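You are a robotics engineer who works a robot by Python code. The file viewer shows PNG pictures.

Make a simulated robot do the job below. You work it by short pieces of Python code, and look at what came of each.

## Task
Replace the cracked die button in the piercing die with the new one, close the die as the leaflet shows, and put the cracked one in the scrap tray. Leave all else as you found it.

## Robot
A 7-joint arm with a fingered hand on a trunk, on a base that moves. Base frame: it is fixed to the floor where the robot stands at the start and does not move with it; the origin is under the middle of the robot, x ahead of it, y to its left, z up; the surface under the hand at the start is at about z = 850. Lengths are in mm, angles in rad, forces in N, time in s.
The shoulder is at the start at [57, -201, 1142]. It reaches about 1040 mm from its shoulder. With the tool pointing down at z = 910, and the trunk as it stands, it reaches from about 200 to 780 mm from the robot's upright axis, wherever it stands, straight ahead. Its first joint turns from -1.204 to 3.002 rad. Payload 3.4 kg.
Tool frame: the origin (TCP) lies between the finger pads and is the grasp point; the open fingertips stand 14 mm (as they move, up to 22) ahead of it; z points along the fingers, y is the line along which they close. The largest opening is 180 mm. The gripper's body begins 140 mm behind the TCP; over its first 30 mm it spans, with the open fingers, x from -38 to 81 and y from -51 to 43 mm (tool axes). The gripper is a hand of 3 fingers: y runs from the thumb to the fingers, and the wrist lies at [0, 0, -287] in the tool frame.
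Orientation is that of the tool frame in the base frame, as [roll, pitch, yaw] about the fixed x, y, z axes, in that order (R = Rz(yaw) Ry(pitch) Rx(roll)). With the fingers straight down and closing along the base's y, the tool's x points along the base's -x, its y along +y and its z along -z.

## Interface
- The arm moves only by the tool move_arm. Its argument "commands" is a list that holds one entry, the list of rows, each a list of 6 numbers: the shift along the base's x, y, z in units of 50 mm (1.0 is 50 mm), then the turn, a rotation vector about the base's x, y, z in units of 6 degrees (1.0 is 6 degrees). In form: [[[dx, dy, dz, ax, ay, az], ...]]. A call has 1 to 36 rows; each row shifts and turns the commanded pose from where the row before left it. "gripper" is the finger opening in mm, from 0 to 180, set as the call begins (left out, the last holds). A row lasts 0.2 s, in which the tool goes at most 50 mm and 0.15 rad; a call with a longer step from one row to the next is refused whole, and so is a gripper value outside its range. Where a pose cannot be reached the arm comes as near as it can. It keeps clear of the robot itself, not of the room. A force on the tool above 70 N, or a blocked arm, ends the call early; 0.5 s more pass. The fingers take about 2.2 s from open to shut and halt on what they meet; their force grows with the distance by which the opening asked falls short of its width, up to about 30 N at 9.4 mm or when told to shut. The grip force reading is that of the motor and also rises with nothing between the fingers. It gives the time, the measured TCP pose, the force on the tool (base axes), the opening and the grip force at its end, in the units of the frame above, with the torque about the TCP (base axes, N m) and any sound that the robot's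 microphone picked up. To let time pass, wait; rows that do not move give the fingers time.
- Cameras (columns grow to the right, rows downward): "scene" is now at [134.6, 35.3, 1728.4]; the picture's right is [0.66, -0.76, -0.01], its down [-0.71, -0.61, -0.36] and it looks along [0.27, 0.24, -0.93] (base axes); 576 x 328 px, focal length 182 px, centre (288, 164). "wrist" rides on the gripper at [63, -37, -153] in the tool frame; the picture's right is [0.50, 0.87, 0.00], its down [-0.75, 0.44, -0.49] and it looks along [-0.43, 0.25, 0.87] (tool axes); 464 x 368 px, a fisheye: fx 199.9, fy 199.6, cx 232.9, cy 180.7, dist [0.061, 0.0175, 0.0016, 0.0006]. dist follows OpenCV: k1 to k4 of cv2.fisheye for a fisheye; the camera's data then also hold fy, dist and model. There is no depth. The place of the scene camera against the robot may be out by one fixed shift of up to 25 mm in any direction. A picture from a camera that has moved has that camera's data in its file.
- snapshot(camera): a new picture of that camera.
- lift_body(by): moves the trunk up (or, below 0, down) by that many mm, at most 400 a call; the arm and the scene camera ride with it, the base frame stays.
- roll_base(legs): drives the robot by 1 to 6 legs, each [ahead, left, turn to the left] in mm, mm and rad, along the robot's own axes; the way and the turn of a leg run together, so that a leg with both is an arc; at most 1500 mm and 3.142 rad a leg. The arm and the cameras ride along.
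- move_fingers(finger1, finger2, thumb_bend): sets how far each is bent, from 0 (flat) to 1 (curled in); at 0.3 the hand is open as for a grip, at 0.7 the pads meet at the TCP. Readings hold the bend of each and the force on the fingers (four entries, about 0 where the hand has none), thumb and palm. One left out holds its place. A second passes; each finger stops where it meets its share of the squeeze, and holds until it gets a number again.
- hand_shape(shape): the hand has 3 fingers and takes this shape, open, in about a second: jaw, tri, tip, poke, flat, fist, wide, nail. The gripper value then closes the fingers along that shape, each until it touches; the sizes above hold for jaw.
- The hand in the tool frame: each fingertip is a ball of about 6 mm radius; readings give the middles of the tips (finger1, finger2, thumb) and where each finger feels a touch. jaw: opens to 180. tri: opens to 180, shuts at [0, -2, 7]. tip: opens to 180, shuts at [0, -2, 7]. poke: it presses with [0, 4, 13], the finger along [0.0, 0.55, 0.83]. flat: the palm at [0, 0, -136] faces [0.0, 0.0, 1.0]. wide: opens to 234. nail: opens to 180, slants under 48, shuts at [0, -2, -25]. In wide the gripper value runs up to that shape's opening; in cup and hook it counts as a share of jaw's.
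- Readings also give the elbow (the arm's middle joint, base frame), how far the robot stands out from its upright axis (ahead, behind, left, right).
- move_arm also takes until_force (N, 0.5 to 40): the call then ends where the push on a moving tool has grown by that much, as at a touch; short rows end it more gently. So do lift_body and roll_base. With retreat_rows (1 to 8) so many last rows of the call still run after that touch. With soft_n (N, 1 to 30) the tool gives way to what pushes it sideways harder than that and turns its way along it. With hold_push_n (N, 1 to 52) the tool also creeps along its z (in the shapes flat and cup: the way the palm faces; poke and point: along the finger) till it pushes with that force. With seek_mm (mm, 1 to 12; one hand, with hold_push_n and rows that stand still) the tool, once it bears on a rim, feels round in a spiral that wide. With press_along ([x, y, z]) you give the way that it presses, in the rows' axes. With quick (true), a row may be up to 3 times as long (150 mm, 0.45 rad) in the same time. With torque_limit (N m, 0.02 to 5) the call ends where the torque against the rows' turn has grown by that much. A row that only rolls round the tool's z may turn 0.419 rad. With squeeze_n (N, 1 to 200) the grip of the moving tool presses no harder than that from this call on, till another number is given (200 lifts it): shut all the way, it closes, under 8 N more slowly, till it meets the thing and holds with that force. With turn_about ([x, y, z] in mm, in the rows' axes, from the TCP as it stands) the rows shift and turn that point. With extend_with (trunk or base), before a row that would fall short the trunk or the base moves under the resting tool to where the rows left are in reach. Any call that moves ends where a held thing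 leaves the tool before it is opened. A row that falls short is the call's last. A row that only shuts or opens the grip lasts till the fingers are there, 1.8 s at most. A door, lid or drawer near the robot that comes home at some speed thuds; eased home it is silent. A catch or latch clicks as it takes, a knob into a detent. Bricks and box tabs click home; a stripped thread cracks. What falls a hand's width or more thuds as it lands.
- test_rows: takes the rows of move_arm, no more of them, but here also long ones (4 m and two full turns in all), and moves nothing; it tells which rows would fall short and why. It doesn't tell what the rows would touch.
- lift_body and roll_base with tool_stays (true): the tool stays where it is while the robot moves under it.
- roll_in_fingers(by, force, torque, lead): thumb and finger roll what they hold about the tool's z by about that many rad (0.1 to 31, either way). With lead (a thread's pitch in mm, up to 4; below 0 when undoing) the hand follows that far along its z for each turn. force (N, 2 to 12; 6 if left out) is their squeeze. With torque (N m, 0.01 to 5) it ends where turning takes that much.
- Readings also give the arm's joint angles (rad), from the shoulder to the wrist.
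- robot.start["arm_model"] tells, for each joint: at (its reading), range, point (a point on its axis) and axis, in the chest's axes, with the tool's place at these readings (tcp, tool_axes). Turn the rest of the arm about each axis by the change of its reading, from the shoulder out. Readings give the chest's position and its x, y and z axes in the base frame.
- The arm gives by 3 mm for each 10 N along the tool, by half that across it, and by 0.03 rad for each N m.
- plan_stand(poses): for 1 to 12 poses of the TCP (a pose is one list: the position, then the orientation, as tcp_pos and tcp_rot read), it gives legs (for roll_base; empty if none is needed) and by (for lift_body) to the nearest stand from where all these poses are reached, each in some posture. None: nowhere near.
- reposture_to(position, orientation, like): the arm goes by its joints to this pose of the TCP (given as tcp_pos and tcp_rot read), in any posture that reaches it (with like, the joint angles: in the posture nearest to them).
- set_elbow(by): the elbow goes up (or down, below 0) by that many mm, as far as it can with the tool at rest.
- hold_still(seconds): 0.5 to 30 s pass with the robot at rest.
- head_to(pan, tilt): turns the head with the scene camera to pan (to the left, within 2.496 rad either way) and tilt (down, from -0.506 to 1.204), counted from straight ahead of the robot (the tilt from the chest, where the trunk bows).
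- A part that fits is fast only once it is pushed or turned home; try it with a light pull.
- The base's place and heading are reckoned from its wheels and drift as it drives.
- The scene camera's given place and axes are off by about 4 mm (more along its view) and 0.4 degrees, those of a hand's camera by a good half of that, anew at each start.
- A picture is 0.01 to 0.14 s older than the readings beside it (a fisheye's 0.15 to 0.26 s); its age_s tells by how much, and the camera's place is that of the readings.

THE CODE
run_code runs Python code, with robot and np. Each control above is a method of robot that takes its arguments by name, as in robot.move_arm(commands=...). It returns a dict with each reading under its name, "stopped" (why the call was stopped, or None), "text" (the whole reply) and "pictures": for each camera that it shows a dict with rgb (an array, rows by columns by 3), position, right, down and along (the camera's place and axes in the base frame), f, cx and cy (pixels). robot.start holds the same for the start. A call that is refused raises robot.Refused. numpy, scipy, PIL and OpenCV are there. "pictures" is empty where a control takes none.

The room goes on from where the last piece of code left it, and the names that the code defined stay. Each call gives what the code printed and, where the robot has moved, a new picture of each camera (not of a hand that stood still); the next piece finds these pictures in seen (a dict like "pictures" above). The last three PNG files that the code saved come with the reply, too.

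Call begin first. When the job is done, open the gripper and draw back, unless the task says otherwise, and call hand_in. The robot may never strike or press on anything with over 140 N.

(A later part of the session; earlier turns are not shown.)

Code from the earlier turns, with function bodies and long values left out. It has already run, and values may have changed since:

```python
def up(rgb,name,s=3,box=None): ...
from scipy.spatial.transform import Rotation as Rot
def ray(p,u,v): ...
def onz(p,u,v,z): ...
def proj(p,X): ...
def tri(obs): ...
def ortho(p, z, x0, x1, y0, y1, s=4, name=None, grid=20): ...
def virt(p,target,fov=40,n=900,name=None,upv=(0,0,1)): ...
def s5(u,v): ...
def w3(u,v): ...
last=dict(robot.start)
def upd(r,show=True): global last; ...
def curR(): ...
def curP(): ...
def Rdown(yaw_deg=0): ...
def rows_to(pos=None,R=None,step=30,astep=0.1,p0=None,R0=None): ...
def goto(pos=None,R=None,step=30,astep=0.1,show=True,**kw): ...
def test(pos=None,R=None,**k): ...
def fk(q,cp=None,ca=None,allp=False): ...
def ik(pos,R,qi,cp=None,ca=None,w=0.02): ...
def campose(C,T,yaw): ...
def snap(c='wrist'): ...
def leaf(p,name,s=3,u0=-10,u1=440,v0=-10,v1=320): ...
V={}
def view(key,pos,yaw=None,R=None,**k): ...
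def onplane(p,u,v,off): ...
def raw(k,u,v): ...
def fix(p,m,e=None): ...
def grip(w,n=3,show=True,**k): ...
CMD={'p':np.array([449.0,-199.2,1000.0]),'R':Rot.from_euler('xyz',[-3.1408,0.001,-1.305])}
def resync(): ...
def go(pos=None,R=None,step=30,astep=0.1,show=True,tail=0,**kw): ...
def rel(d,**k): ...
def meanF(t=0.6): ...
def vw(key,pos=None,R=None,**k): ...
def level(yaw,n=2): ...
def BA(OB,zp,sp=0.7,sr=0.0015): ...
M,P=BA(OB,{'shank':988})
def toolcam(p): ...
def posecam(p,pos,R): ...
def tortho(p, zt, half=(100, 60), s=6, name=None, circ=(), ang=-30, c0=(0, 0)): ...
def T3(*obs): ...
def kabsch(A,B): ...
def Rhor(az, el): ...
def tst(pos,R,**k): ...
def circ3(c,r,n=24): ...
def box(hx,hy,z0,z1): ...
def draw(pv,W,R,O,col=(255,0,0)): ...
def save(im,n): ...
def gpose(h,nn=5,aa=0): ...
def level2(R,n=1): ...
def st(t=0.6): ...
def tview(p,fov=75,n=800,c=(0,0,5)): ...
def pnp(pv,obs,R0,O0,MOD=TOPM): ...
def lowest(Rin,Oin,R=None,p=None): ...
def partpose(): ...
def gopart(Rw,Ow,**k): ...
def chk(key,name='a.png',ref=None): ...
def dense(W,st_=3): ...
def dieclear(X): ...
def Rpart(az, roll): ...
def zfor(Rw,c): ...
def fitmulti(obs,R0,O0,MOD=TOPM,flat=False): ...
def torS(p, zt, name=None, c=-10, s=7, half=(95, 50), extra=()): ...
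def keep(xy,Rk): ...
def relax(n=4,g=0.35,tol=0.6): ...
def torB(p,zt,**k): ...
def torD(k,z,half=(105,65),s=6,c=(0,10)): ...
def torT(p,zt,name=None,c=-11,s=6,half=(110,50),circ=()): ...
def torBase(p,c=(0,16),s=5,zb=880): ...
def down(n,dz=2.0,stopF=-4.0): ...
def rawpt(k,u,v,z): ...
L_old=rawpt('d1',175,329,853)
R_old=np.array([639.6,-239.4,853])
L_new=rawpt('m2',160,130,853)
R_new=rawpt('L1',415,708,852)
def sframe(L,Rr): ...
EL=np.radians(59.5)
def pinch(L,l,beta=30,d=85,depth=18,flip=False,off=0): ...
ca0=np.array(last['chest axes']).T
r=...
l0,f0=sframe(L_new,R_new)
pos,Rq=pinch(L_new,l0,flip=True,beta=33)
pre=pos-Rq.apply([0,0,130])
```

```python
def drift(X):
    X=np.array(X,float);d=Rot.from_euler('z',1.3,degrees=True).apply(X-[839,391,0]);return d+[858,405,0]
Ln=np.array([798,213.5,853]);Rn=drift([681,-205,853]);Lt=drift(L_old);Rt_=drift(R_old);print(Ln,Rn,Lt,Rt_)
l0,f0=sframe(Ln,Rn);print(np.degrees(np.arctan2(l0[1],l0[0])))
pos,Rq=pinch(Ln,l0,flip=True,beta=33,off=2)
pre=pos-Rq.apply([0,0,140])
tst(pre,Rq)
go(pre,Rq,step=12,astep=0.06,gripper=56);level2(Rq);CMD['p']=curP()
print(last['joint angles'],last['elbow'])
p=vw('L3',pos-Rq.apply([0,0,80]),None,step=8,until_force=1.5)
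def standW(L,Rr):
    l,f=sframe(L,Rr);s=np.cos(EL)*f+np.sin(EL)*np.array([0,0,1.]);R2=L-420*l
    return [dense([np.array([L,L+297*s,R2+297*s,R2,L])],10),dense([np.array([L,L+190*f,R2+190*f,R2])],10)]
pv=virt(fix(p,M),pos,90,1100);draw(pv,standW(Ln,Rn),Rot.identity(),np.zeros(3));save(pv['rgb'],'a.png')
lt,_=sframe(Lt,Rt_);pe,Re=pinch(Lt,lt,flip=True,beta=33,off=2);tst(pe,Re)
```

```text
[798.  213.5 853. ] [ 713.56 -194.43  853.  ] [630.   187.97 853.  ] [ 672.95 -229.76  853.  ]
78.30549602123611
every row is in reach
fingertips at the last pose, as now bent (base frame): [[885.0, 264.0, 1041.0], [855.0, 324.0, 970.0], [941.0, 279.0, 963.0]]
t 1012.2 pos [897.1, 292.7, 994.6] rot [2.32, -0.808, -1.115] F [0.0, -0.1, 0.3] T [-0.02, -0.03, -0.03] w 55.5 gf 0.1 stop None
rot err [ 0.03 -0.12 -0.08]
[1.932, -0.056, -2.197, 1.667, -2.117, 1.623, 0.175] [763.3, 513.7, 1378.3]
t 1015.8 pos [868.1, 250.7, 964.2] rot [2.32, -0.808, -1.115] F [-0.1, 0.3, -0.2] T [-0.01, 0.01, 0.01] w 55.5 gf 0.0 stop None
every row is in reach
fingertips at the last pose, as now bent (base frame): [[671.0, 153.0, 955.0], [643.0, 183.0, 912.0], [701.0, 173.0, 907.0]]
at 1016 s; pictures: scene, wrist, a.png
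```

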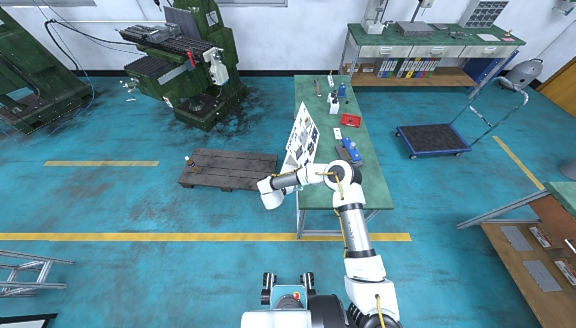

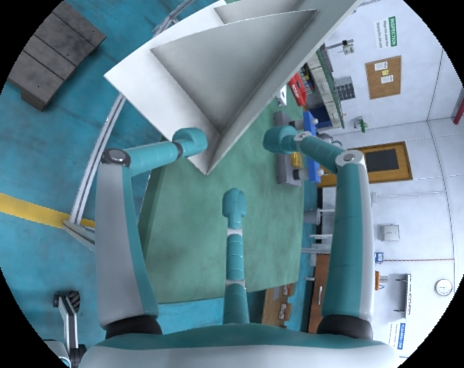

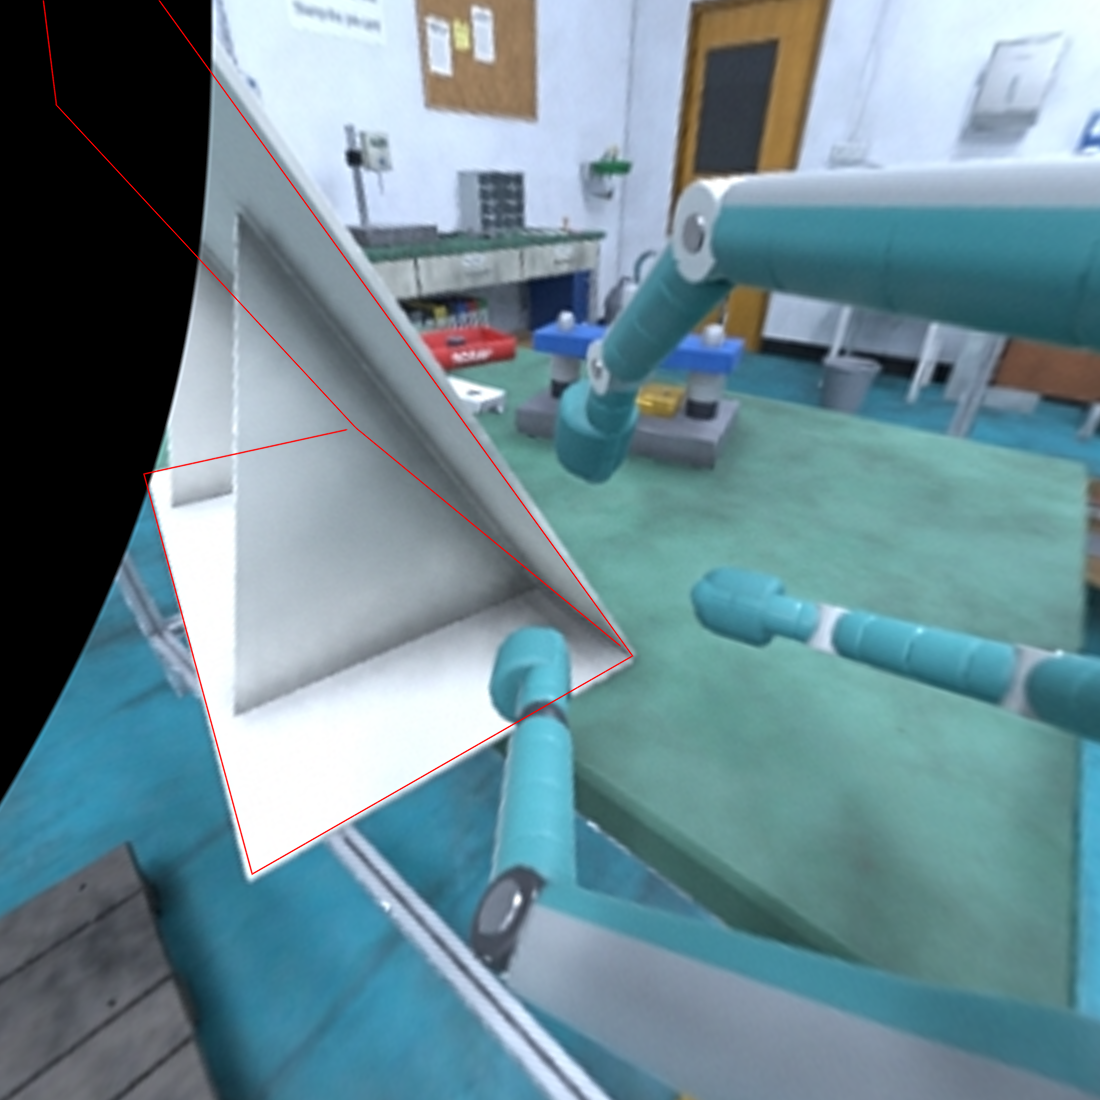

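```python
pos,Rq=pinch(Ln,l0,flip=True,beta=33,off=4,depth=20)
r=go(pos,None,step=3,until_force=1.2);st()
if not r['stopped']:
    grip(26,5);grip(0,10,squeeze_n=6);st(1)
p=vw('L4')
pv=virt(fix(p,M),pos,90,1100);draw(pv,standW(Ln,Rn),Rot.identity(),np.zeros(3));save(pv['rgb'],'a.png')
```

```text
t 1022.4 pos [833.1, 190.2, 927.9] rot [2.32, -0.808, -1.115] F [0.0, -0.4, -0.4] T [0.01, 0.01, 0.01] w 55.5 gf 0.1 stop None
F [ 0.36 -0.17 -0.11] T [0.01, 0.01, 0.01] ff [0.1, 0.0, 0.0, 0.0, 0.0, 0.1] tips [[30.8, 16.6, 8.1], [-29.6, 17.0, 7.1], [0.0, -34.1, 6.7]] touch None bend [0.57, 0.58, 0.58] None
w 26.0 gf 0.1 tips [[15.4, 8.7, 6.5], [-16.5, 9.9, 7.0], [-0.4, -19.7, 6.6]] ff [0.1, 0.0, 0.0, 0.0, 0.0, 0.0] F [-0.7, -0.6, -0.5] T [0.01, 0.02, -0.01] None
w 4.9 gf 6.3 tips [[4.4, 3.6, 7.2], [-6.3, 5.0, 6.3], [-0.2, -8.1, 7.4]] ff [5.9, 4.7, 0.1, 0.0, 6.2, 0.1] F [-0.4, -0.5, 0.0] T [-0.02, -0.03, 0.02] None
F [-0.09 -0.35  0.02] T [0.02, 0.01, -0.03] ff [6.1, 4.4, 0.0, 0.0, 6.3, 0.0] tips [[4.4, 3.6, 7.2], [-6.3, 5.0, 6.3], [-0.2, -8.1, 7.4]] touch [[1.5, 1.7, 5.8], [-2.9, 2.8, 6.1], [0.3, -4.3, 7.1]] bend [0.7, 0.7, 0.69] None
t 1028.8 pos [833.4, 190.0, 927.9] rot [2.32, -0.808, -1.115] F [-0.5, -0.7, 0.1] T [0.01, 0.0, -0.03] w 4.9 gf 6.1 stop None
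at 1029 s; pictures: scene, wrist, a.png
```

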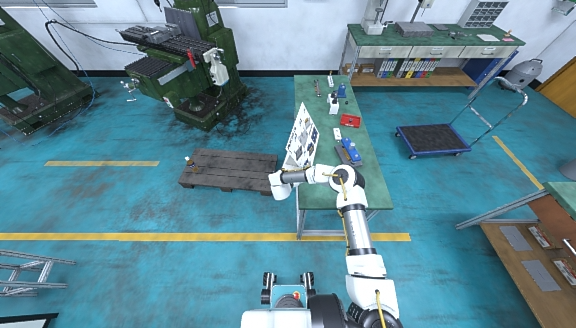

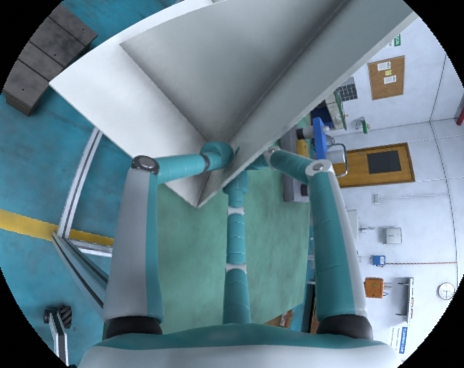

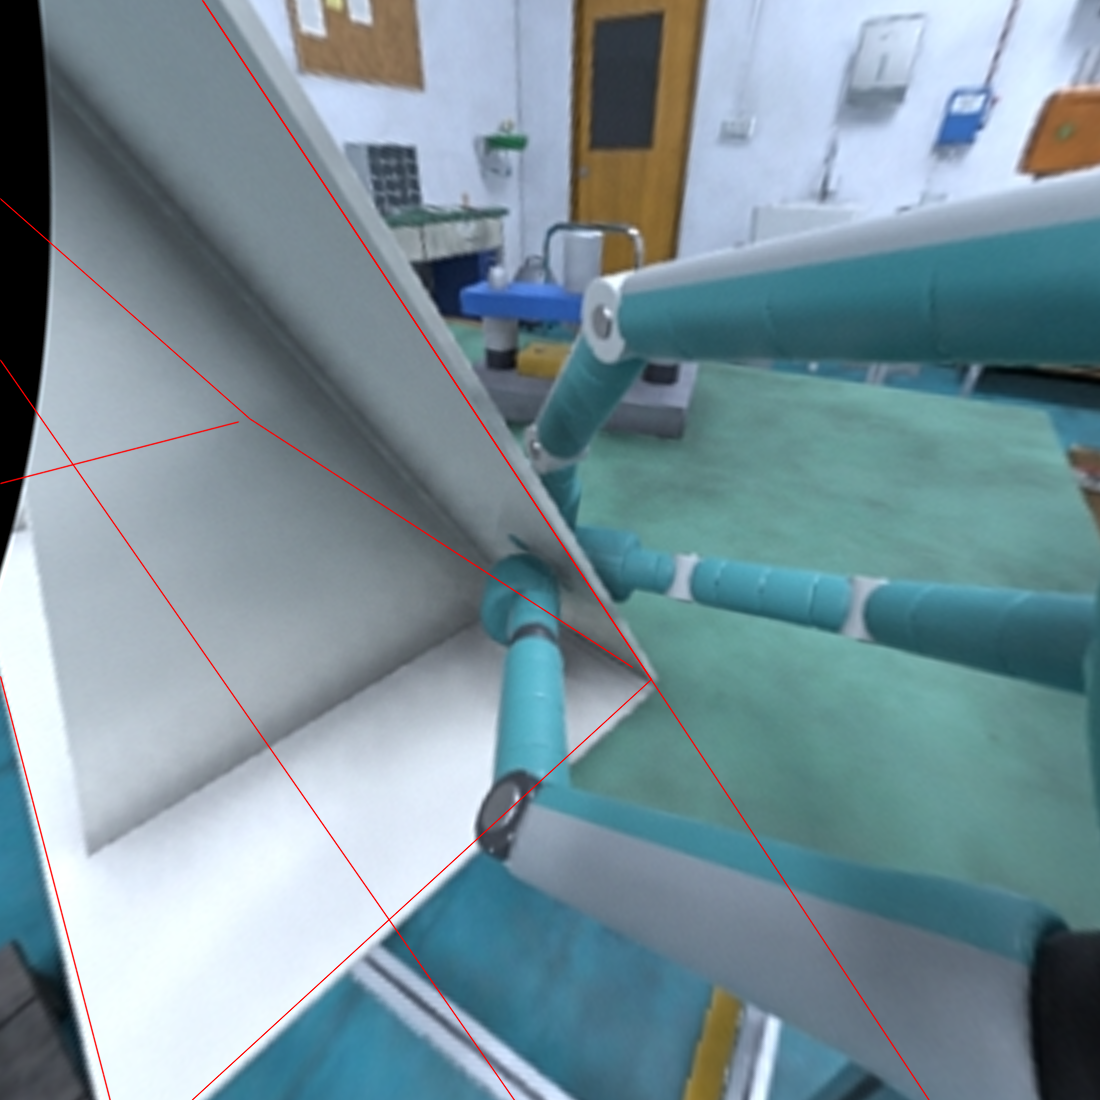

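```python
az0=78.3
def lvec(az):return np.array([np.cos(np.radians(az)),np.sin(np.radians(az)),0])
def dragto(L,az,**k):
    pos,R=pinch(np.array(L,float),lvec(az),flip=True,beta=33,off=4,depth=20)
    r=go(pos,R,step=2.5,astep=0.02,until_force=9,**k);st();return r
def look(key,L,az):
    p=vw(key,show=False);L=np.array(L,float);W=standW(L,L-420*lvec(az))
    pv=virt(fix(p,M),CMD['p']+[45,-20,-20],100,900);draw(pv,W[1:],Rot.identity(),np.zeros(3))
    s=snap('scene');sv=virt(s,[740,0,900],42,900,upv=(0,-1,0));draw(sv,W,Rot.identity(),np.zeros(3));draw(sv,standW(Lt,Rt_)[1:],Rot.identity(),np.zeros(3),(255,255,0))
    save(np.hstack([pv['rgb'],sv['rgb']]),'a.png')
L1=Ln-45*f0+2*l0
dragto(L1,az0+5.5);look('L5',L1,az0+5.5)
```

```text
t 1033.4 pos [791.5, 204.0, 929.5] rot [2.31, -0.804, -1.006] F [-0.8, -0.2, 0.8] T [-0.01, -0.02, 0.04] w 4.4 gf 5.6 stop None
F [ 0.17 -0.31 -0.24] T [-0.02, -0.05, 0.03] ff [6.9, 0.0, 0.0, 0.1, 7.3, 0.1] tips [[4.0, 3.0, 6.4], [-6.3, 5.0, 6.3], [-0.2, -8.1, 7.4]] touch [[2.2, 0.8, 7.0], None, [-0.4, -3.5, 6.8]] bend [0.7, 0.7, 0.69] None
at 1035 s; pictures: scene, wrist, a.png
```

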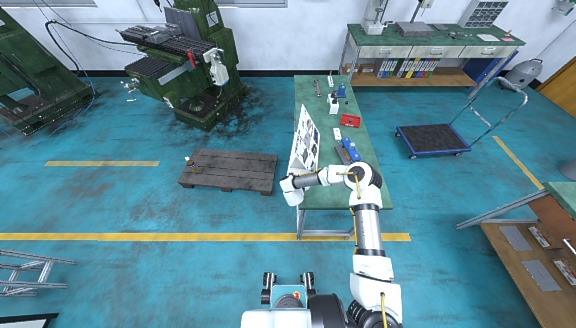

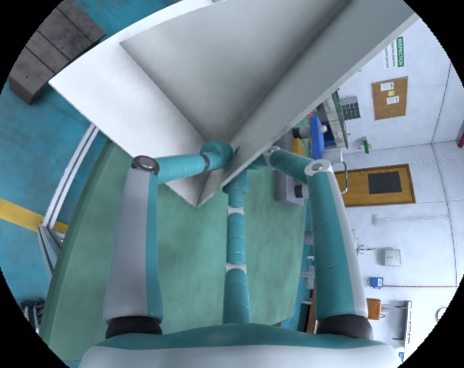

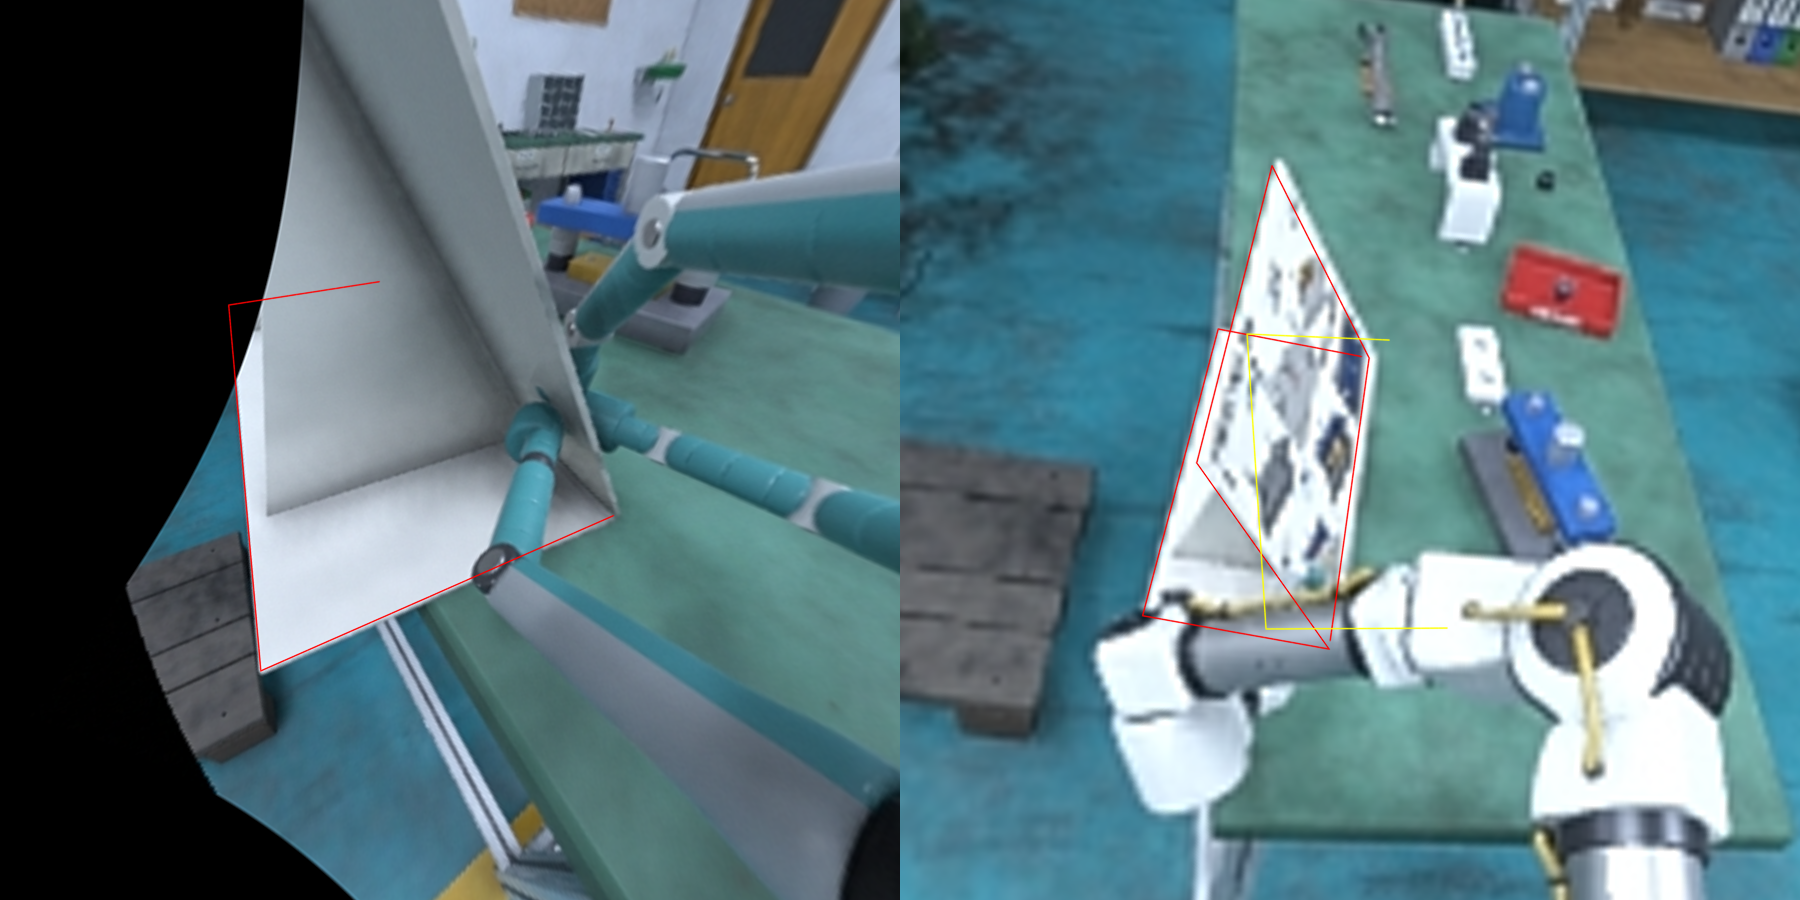

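```python
azt=np.degrees(np.arctan2(lt[1],lt[0]));print(azt)
Lm=(L1+Lt)/2+[0,6,0]
r=dragto(Lm,(az0+5.5+azt)/2)
if not r['stopped']: r=dragto(Lt,azt)
look('L6',Lt,azt)
```

```text
95.87048856021731
t 1040.4 pos [732.1, 195.7, 929.0] rot [2.315, -0.808, -0.914] F [-0.2, 1.1, -0.7] T [-0.01, -0.01, 0.02] w 4.3 gf 6.3 stop None
F [-0.1   0.33  0.17] T [0.02, -0.03, 0.0] ff [0.0, 0.0, 0.0, 0.1, 6.4, 0.0] tips [[3.4, 3.6, 6.7], [-5.3, 4.2, 6.3], [-0.2, -8.1, 7.4]] touch [None, None, [0.0, -3.7, 6.6]] bend [0.7, 0.7, 0.69] None
t 1046.8 pos [674.1, 174.1, 928.4] rot [2.317, -0.813, -0.803] F [1.3, 1.1, 0.0] T [0.02, 0.0, 0.03] w 4.2 gf 5.6 stop None
F [-0.14  0.21 -0.11] T [-0.02, 0.0, 0.01] ff [0.0, 0.0, 0.1, 0.0, 6.5, 0.1] tips [[3.4, 3.6, 6.7], [-5.3, 4.2, 6.3], [-0.2, -8.1, 7.4]] touch [None, None, [0.4, -4.6, 7.1]] bend [0.7, 0.7, 0.69] None
at 1048 s; pictures: scene, wrist, a.png
```

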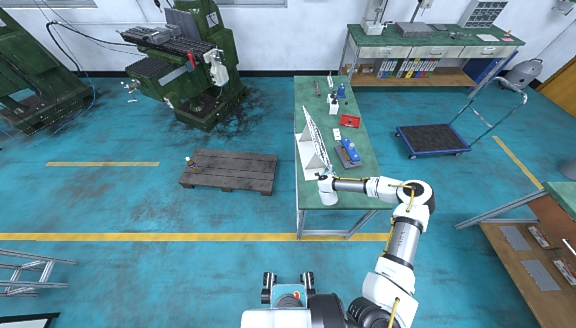

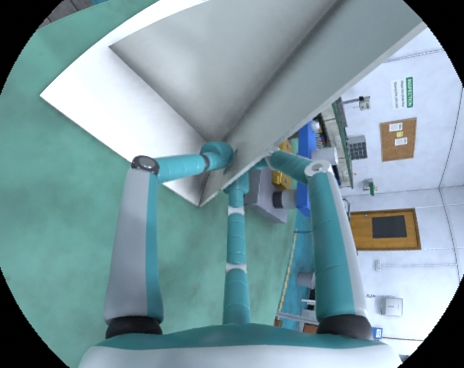

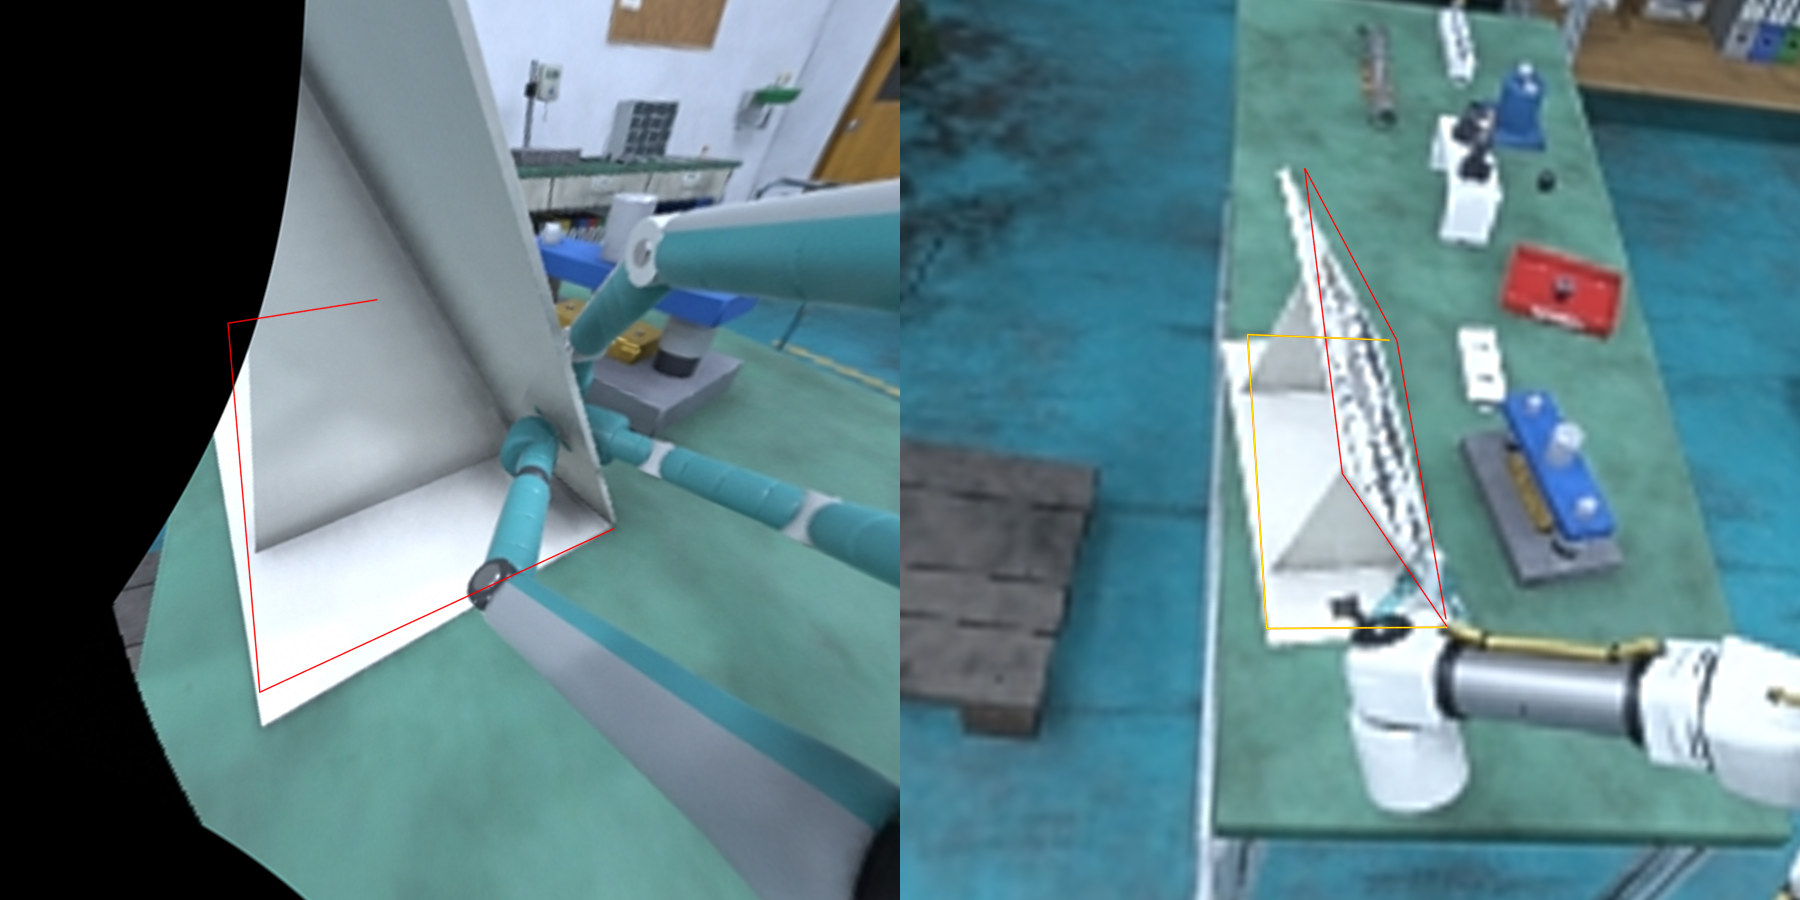

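```python
grip(56,6)
r=go(CMD['p']-CMD['R'].apply([0,0,70]),None,step=3,until_force=1.2)
go(CMD['p']-CMD['R'].apply([0,0,70]),None,step=10)
print(last['joint angles'])
tst([640,330,1120],Rdown(60))
```

```text
w 55.9 gf 0.1 tips [[30.5, 17.3, 7.2], [-28.9, 16.8, 7.0], [-0.4, -33.5, 6.8]] ff [0.0, 0.0, 0.0, 0.0, 0.0, 0.0] F [-0.1, 0.4, -0.6] T [-0.01, 0.01, -0.03] None
t 1056.0 pos [686.9, 236.2, 963.5] rot [2.315, -0.813, -0.803] F [0.0, -0.6, 0.0] T [0.0, -0.04, 0.04] w 55.9 gf 0.2 stop None
t 1058.0 pos [700.6, 295.4, 995.5] rot [2.315, -0.813, -0.803] F [-0.3, 0.6, 0.1] T [-0.02, -0.02, 0.0] w 55.9 gf 0.1 stop None
[1.897, 0.728, -2.227, 2.22, -2.745, 1.449, -0.119]
every row is in reach
fingertips at the last pose, as now bent (base frame): [[613.0, 315.0, 1115.0], [643.0, 366.0, 1114.0], [672.0, 316.0, 1114.0]]
at 1058 s; pictures: scene, wrist
```

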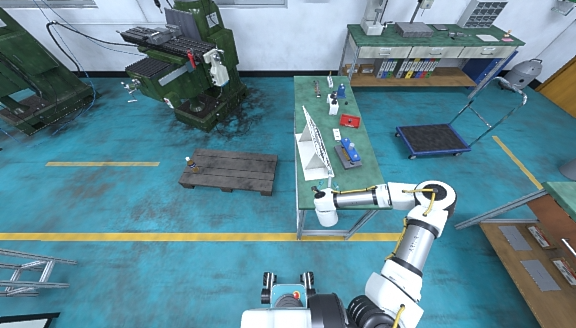

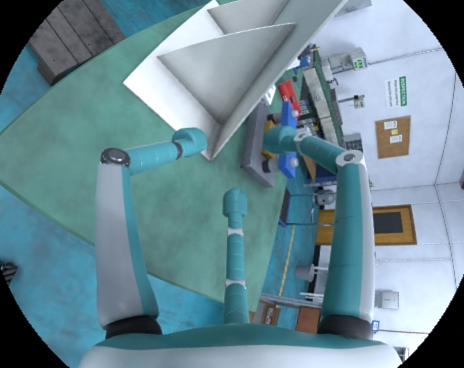

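```python
r = go([640,330,1120], Rdown(60), step=15, astep=0.06)
r = grip(180,8)
try:
    st()
except Exception as e:
    print('st', e)
s1 = robot.snapshot(camera='scene')
s2 = robot.snapshot(camera='wrist')
from PIL import Image
for k,s in (('scene',s1),('wrist',s2)):
    p = s['pictures'][k]
    im = Image.fromarray(np.asarray(p['rgb']).astype(np.uint8))
    im = im.resize((im.width*2, im.height*2), Image.LANCZOS)
    im.save(f'final_{k}.png')
print(s2['text'][:800])
```

```text
t 1063.3 pos [642.7, 330.3, 1122.7] rot [-3.14, -0.004, -2.091] F [-0.8, 0.0, -0.6] T [0.0, 0.0, 0.01] w 55.9 gf 0.0 stop None
w 179.9 gf 0.1 tips [[83.1, 48.1, 8.6], [-82.3, 48.1, 8.4], [-0.6, -96.8, 7.3]] ff [0.0, 0.0, 0.0, 0.1, 0.0, 0.1] F [-0.5, -0.2, -0.3] T [-0.03, 0.02, -0.01] None
F [-0.25  0.35  0.34] T [-0.03, 0.0, 0.01] ff [0.0, 0.1, 0.1, 0.0, 0.1, 0.1] tips [[83.1, 48.1, 8.6], [-82.3, 48.1, 8.4], [-0.6, -96.8, 7.3]] touch None bend [0.3, 0.3, 0.29] None
taken
at 1067 s; pictures: scene, wrist, final_scene.png, final_wrist.png
```

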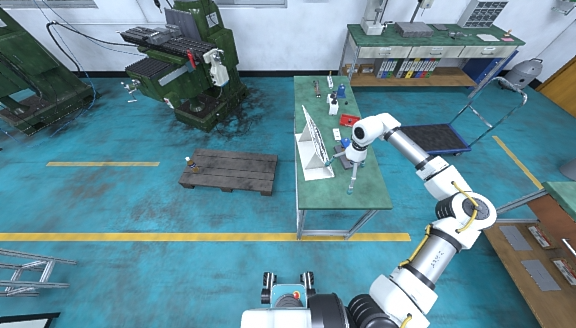

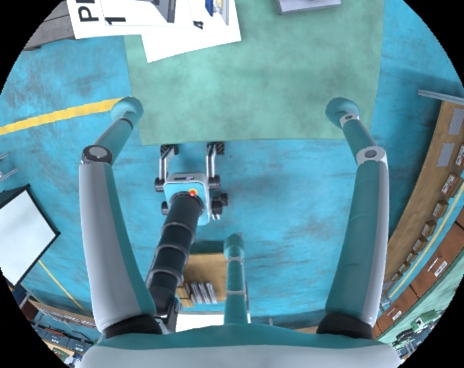

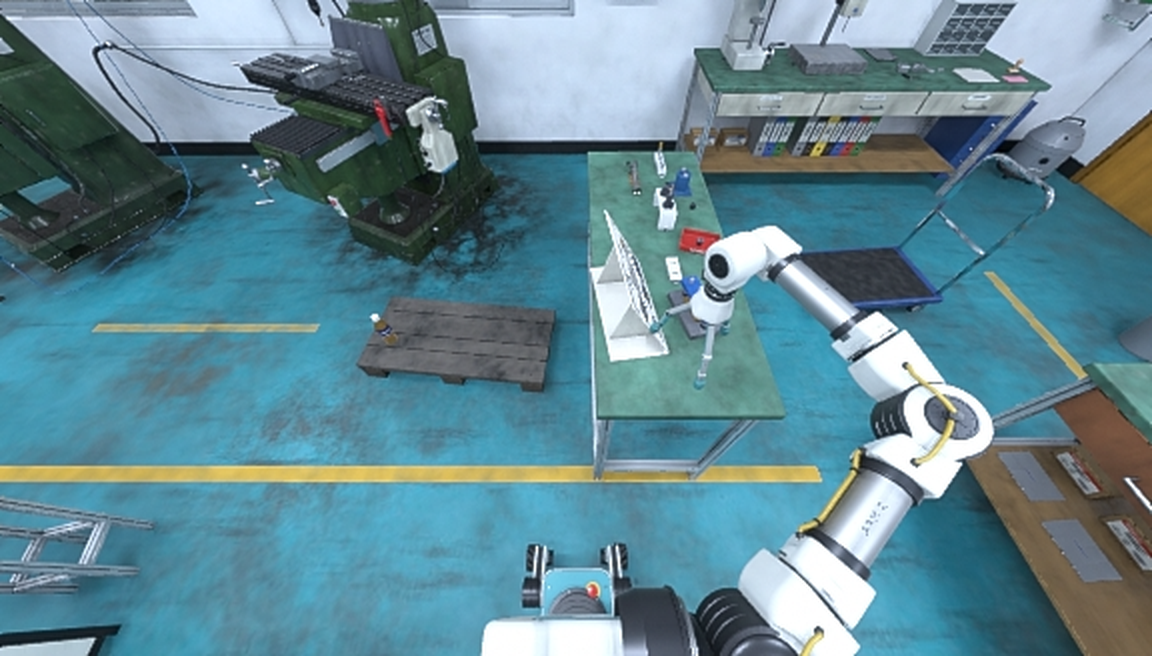

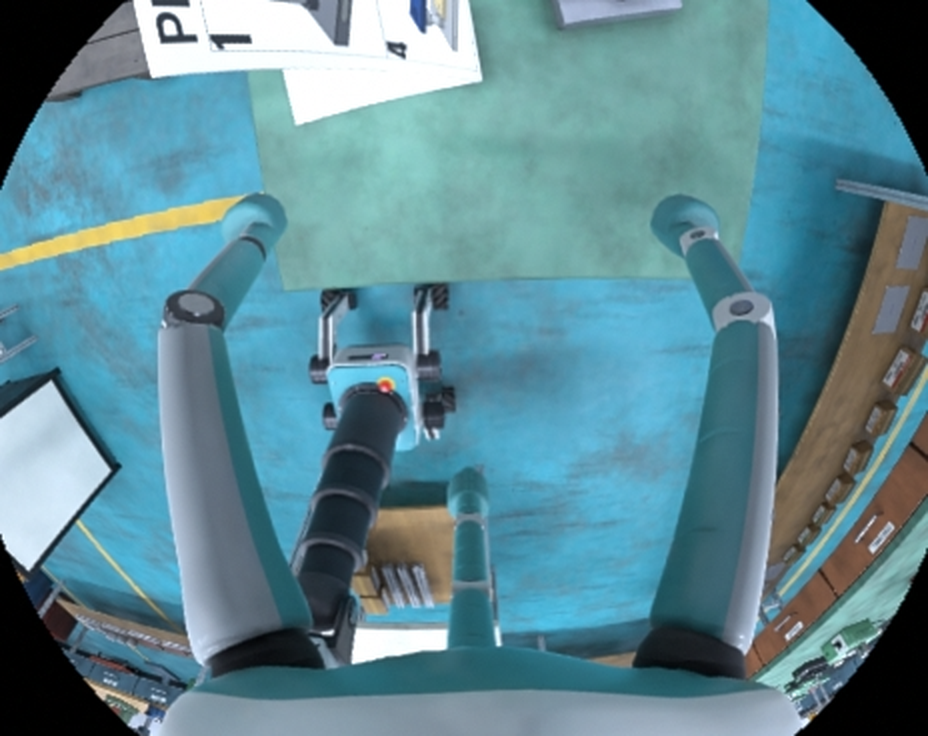

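```python
try:
    print(tst([560,440,1120], Rdown(60)))
except Exception as e:
    print('tst', e)
r = go([560,440,1120], Rdown(60), step=20, astep=0.06)
s1 = robot.snapshot(camera='scene')
p = s1['pictures']['scene']
im = Image.fromarray(np.asarray(p['rgb']).astype(np.uint8)).crop((280,70,400,215))
im = im.resize((im.width*7, im.height*7), Image.LANCZOS)
im.save('final_crop.png')
```

```text
every row is in reach
fingertips at the last pose, as now bent (base frame): [[480.0, 393.0, 1115.0], [562.0, 537.0, 1114.0], [647.0, 392.0, 1115.0]]
None
t 1068.9 pos [561.3, 441.3, 1125.4] rot [-3.138, -0.006, -2.092] F [-0.7, -0.2, 0.2] T [0.04, 0.01, 0.01] w 179.9 gf 0.0 stop None
at 1069 s; pictures: scene, wrist, final_crop.png
```

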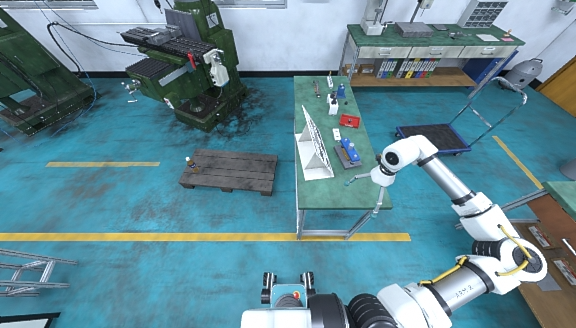

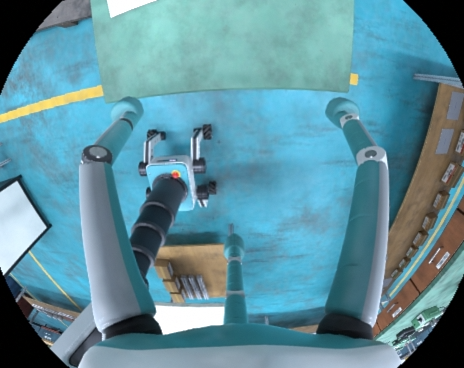

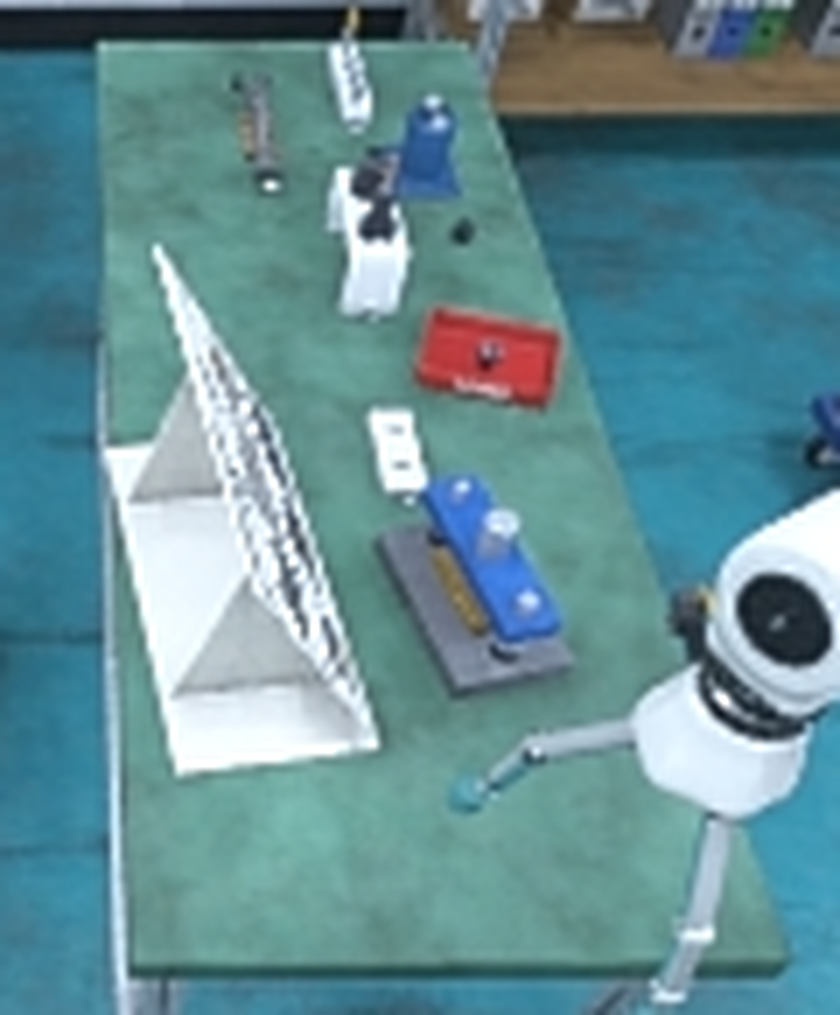

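Request:
hand_in()

```text
Handed in.
```

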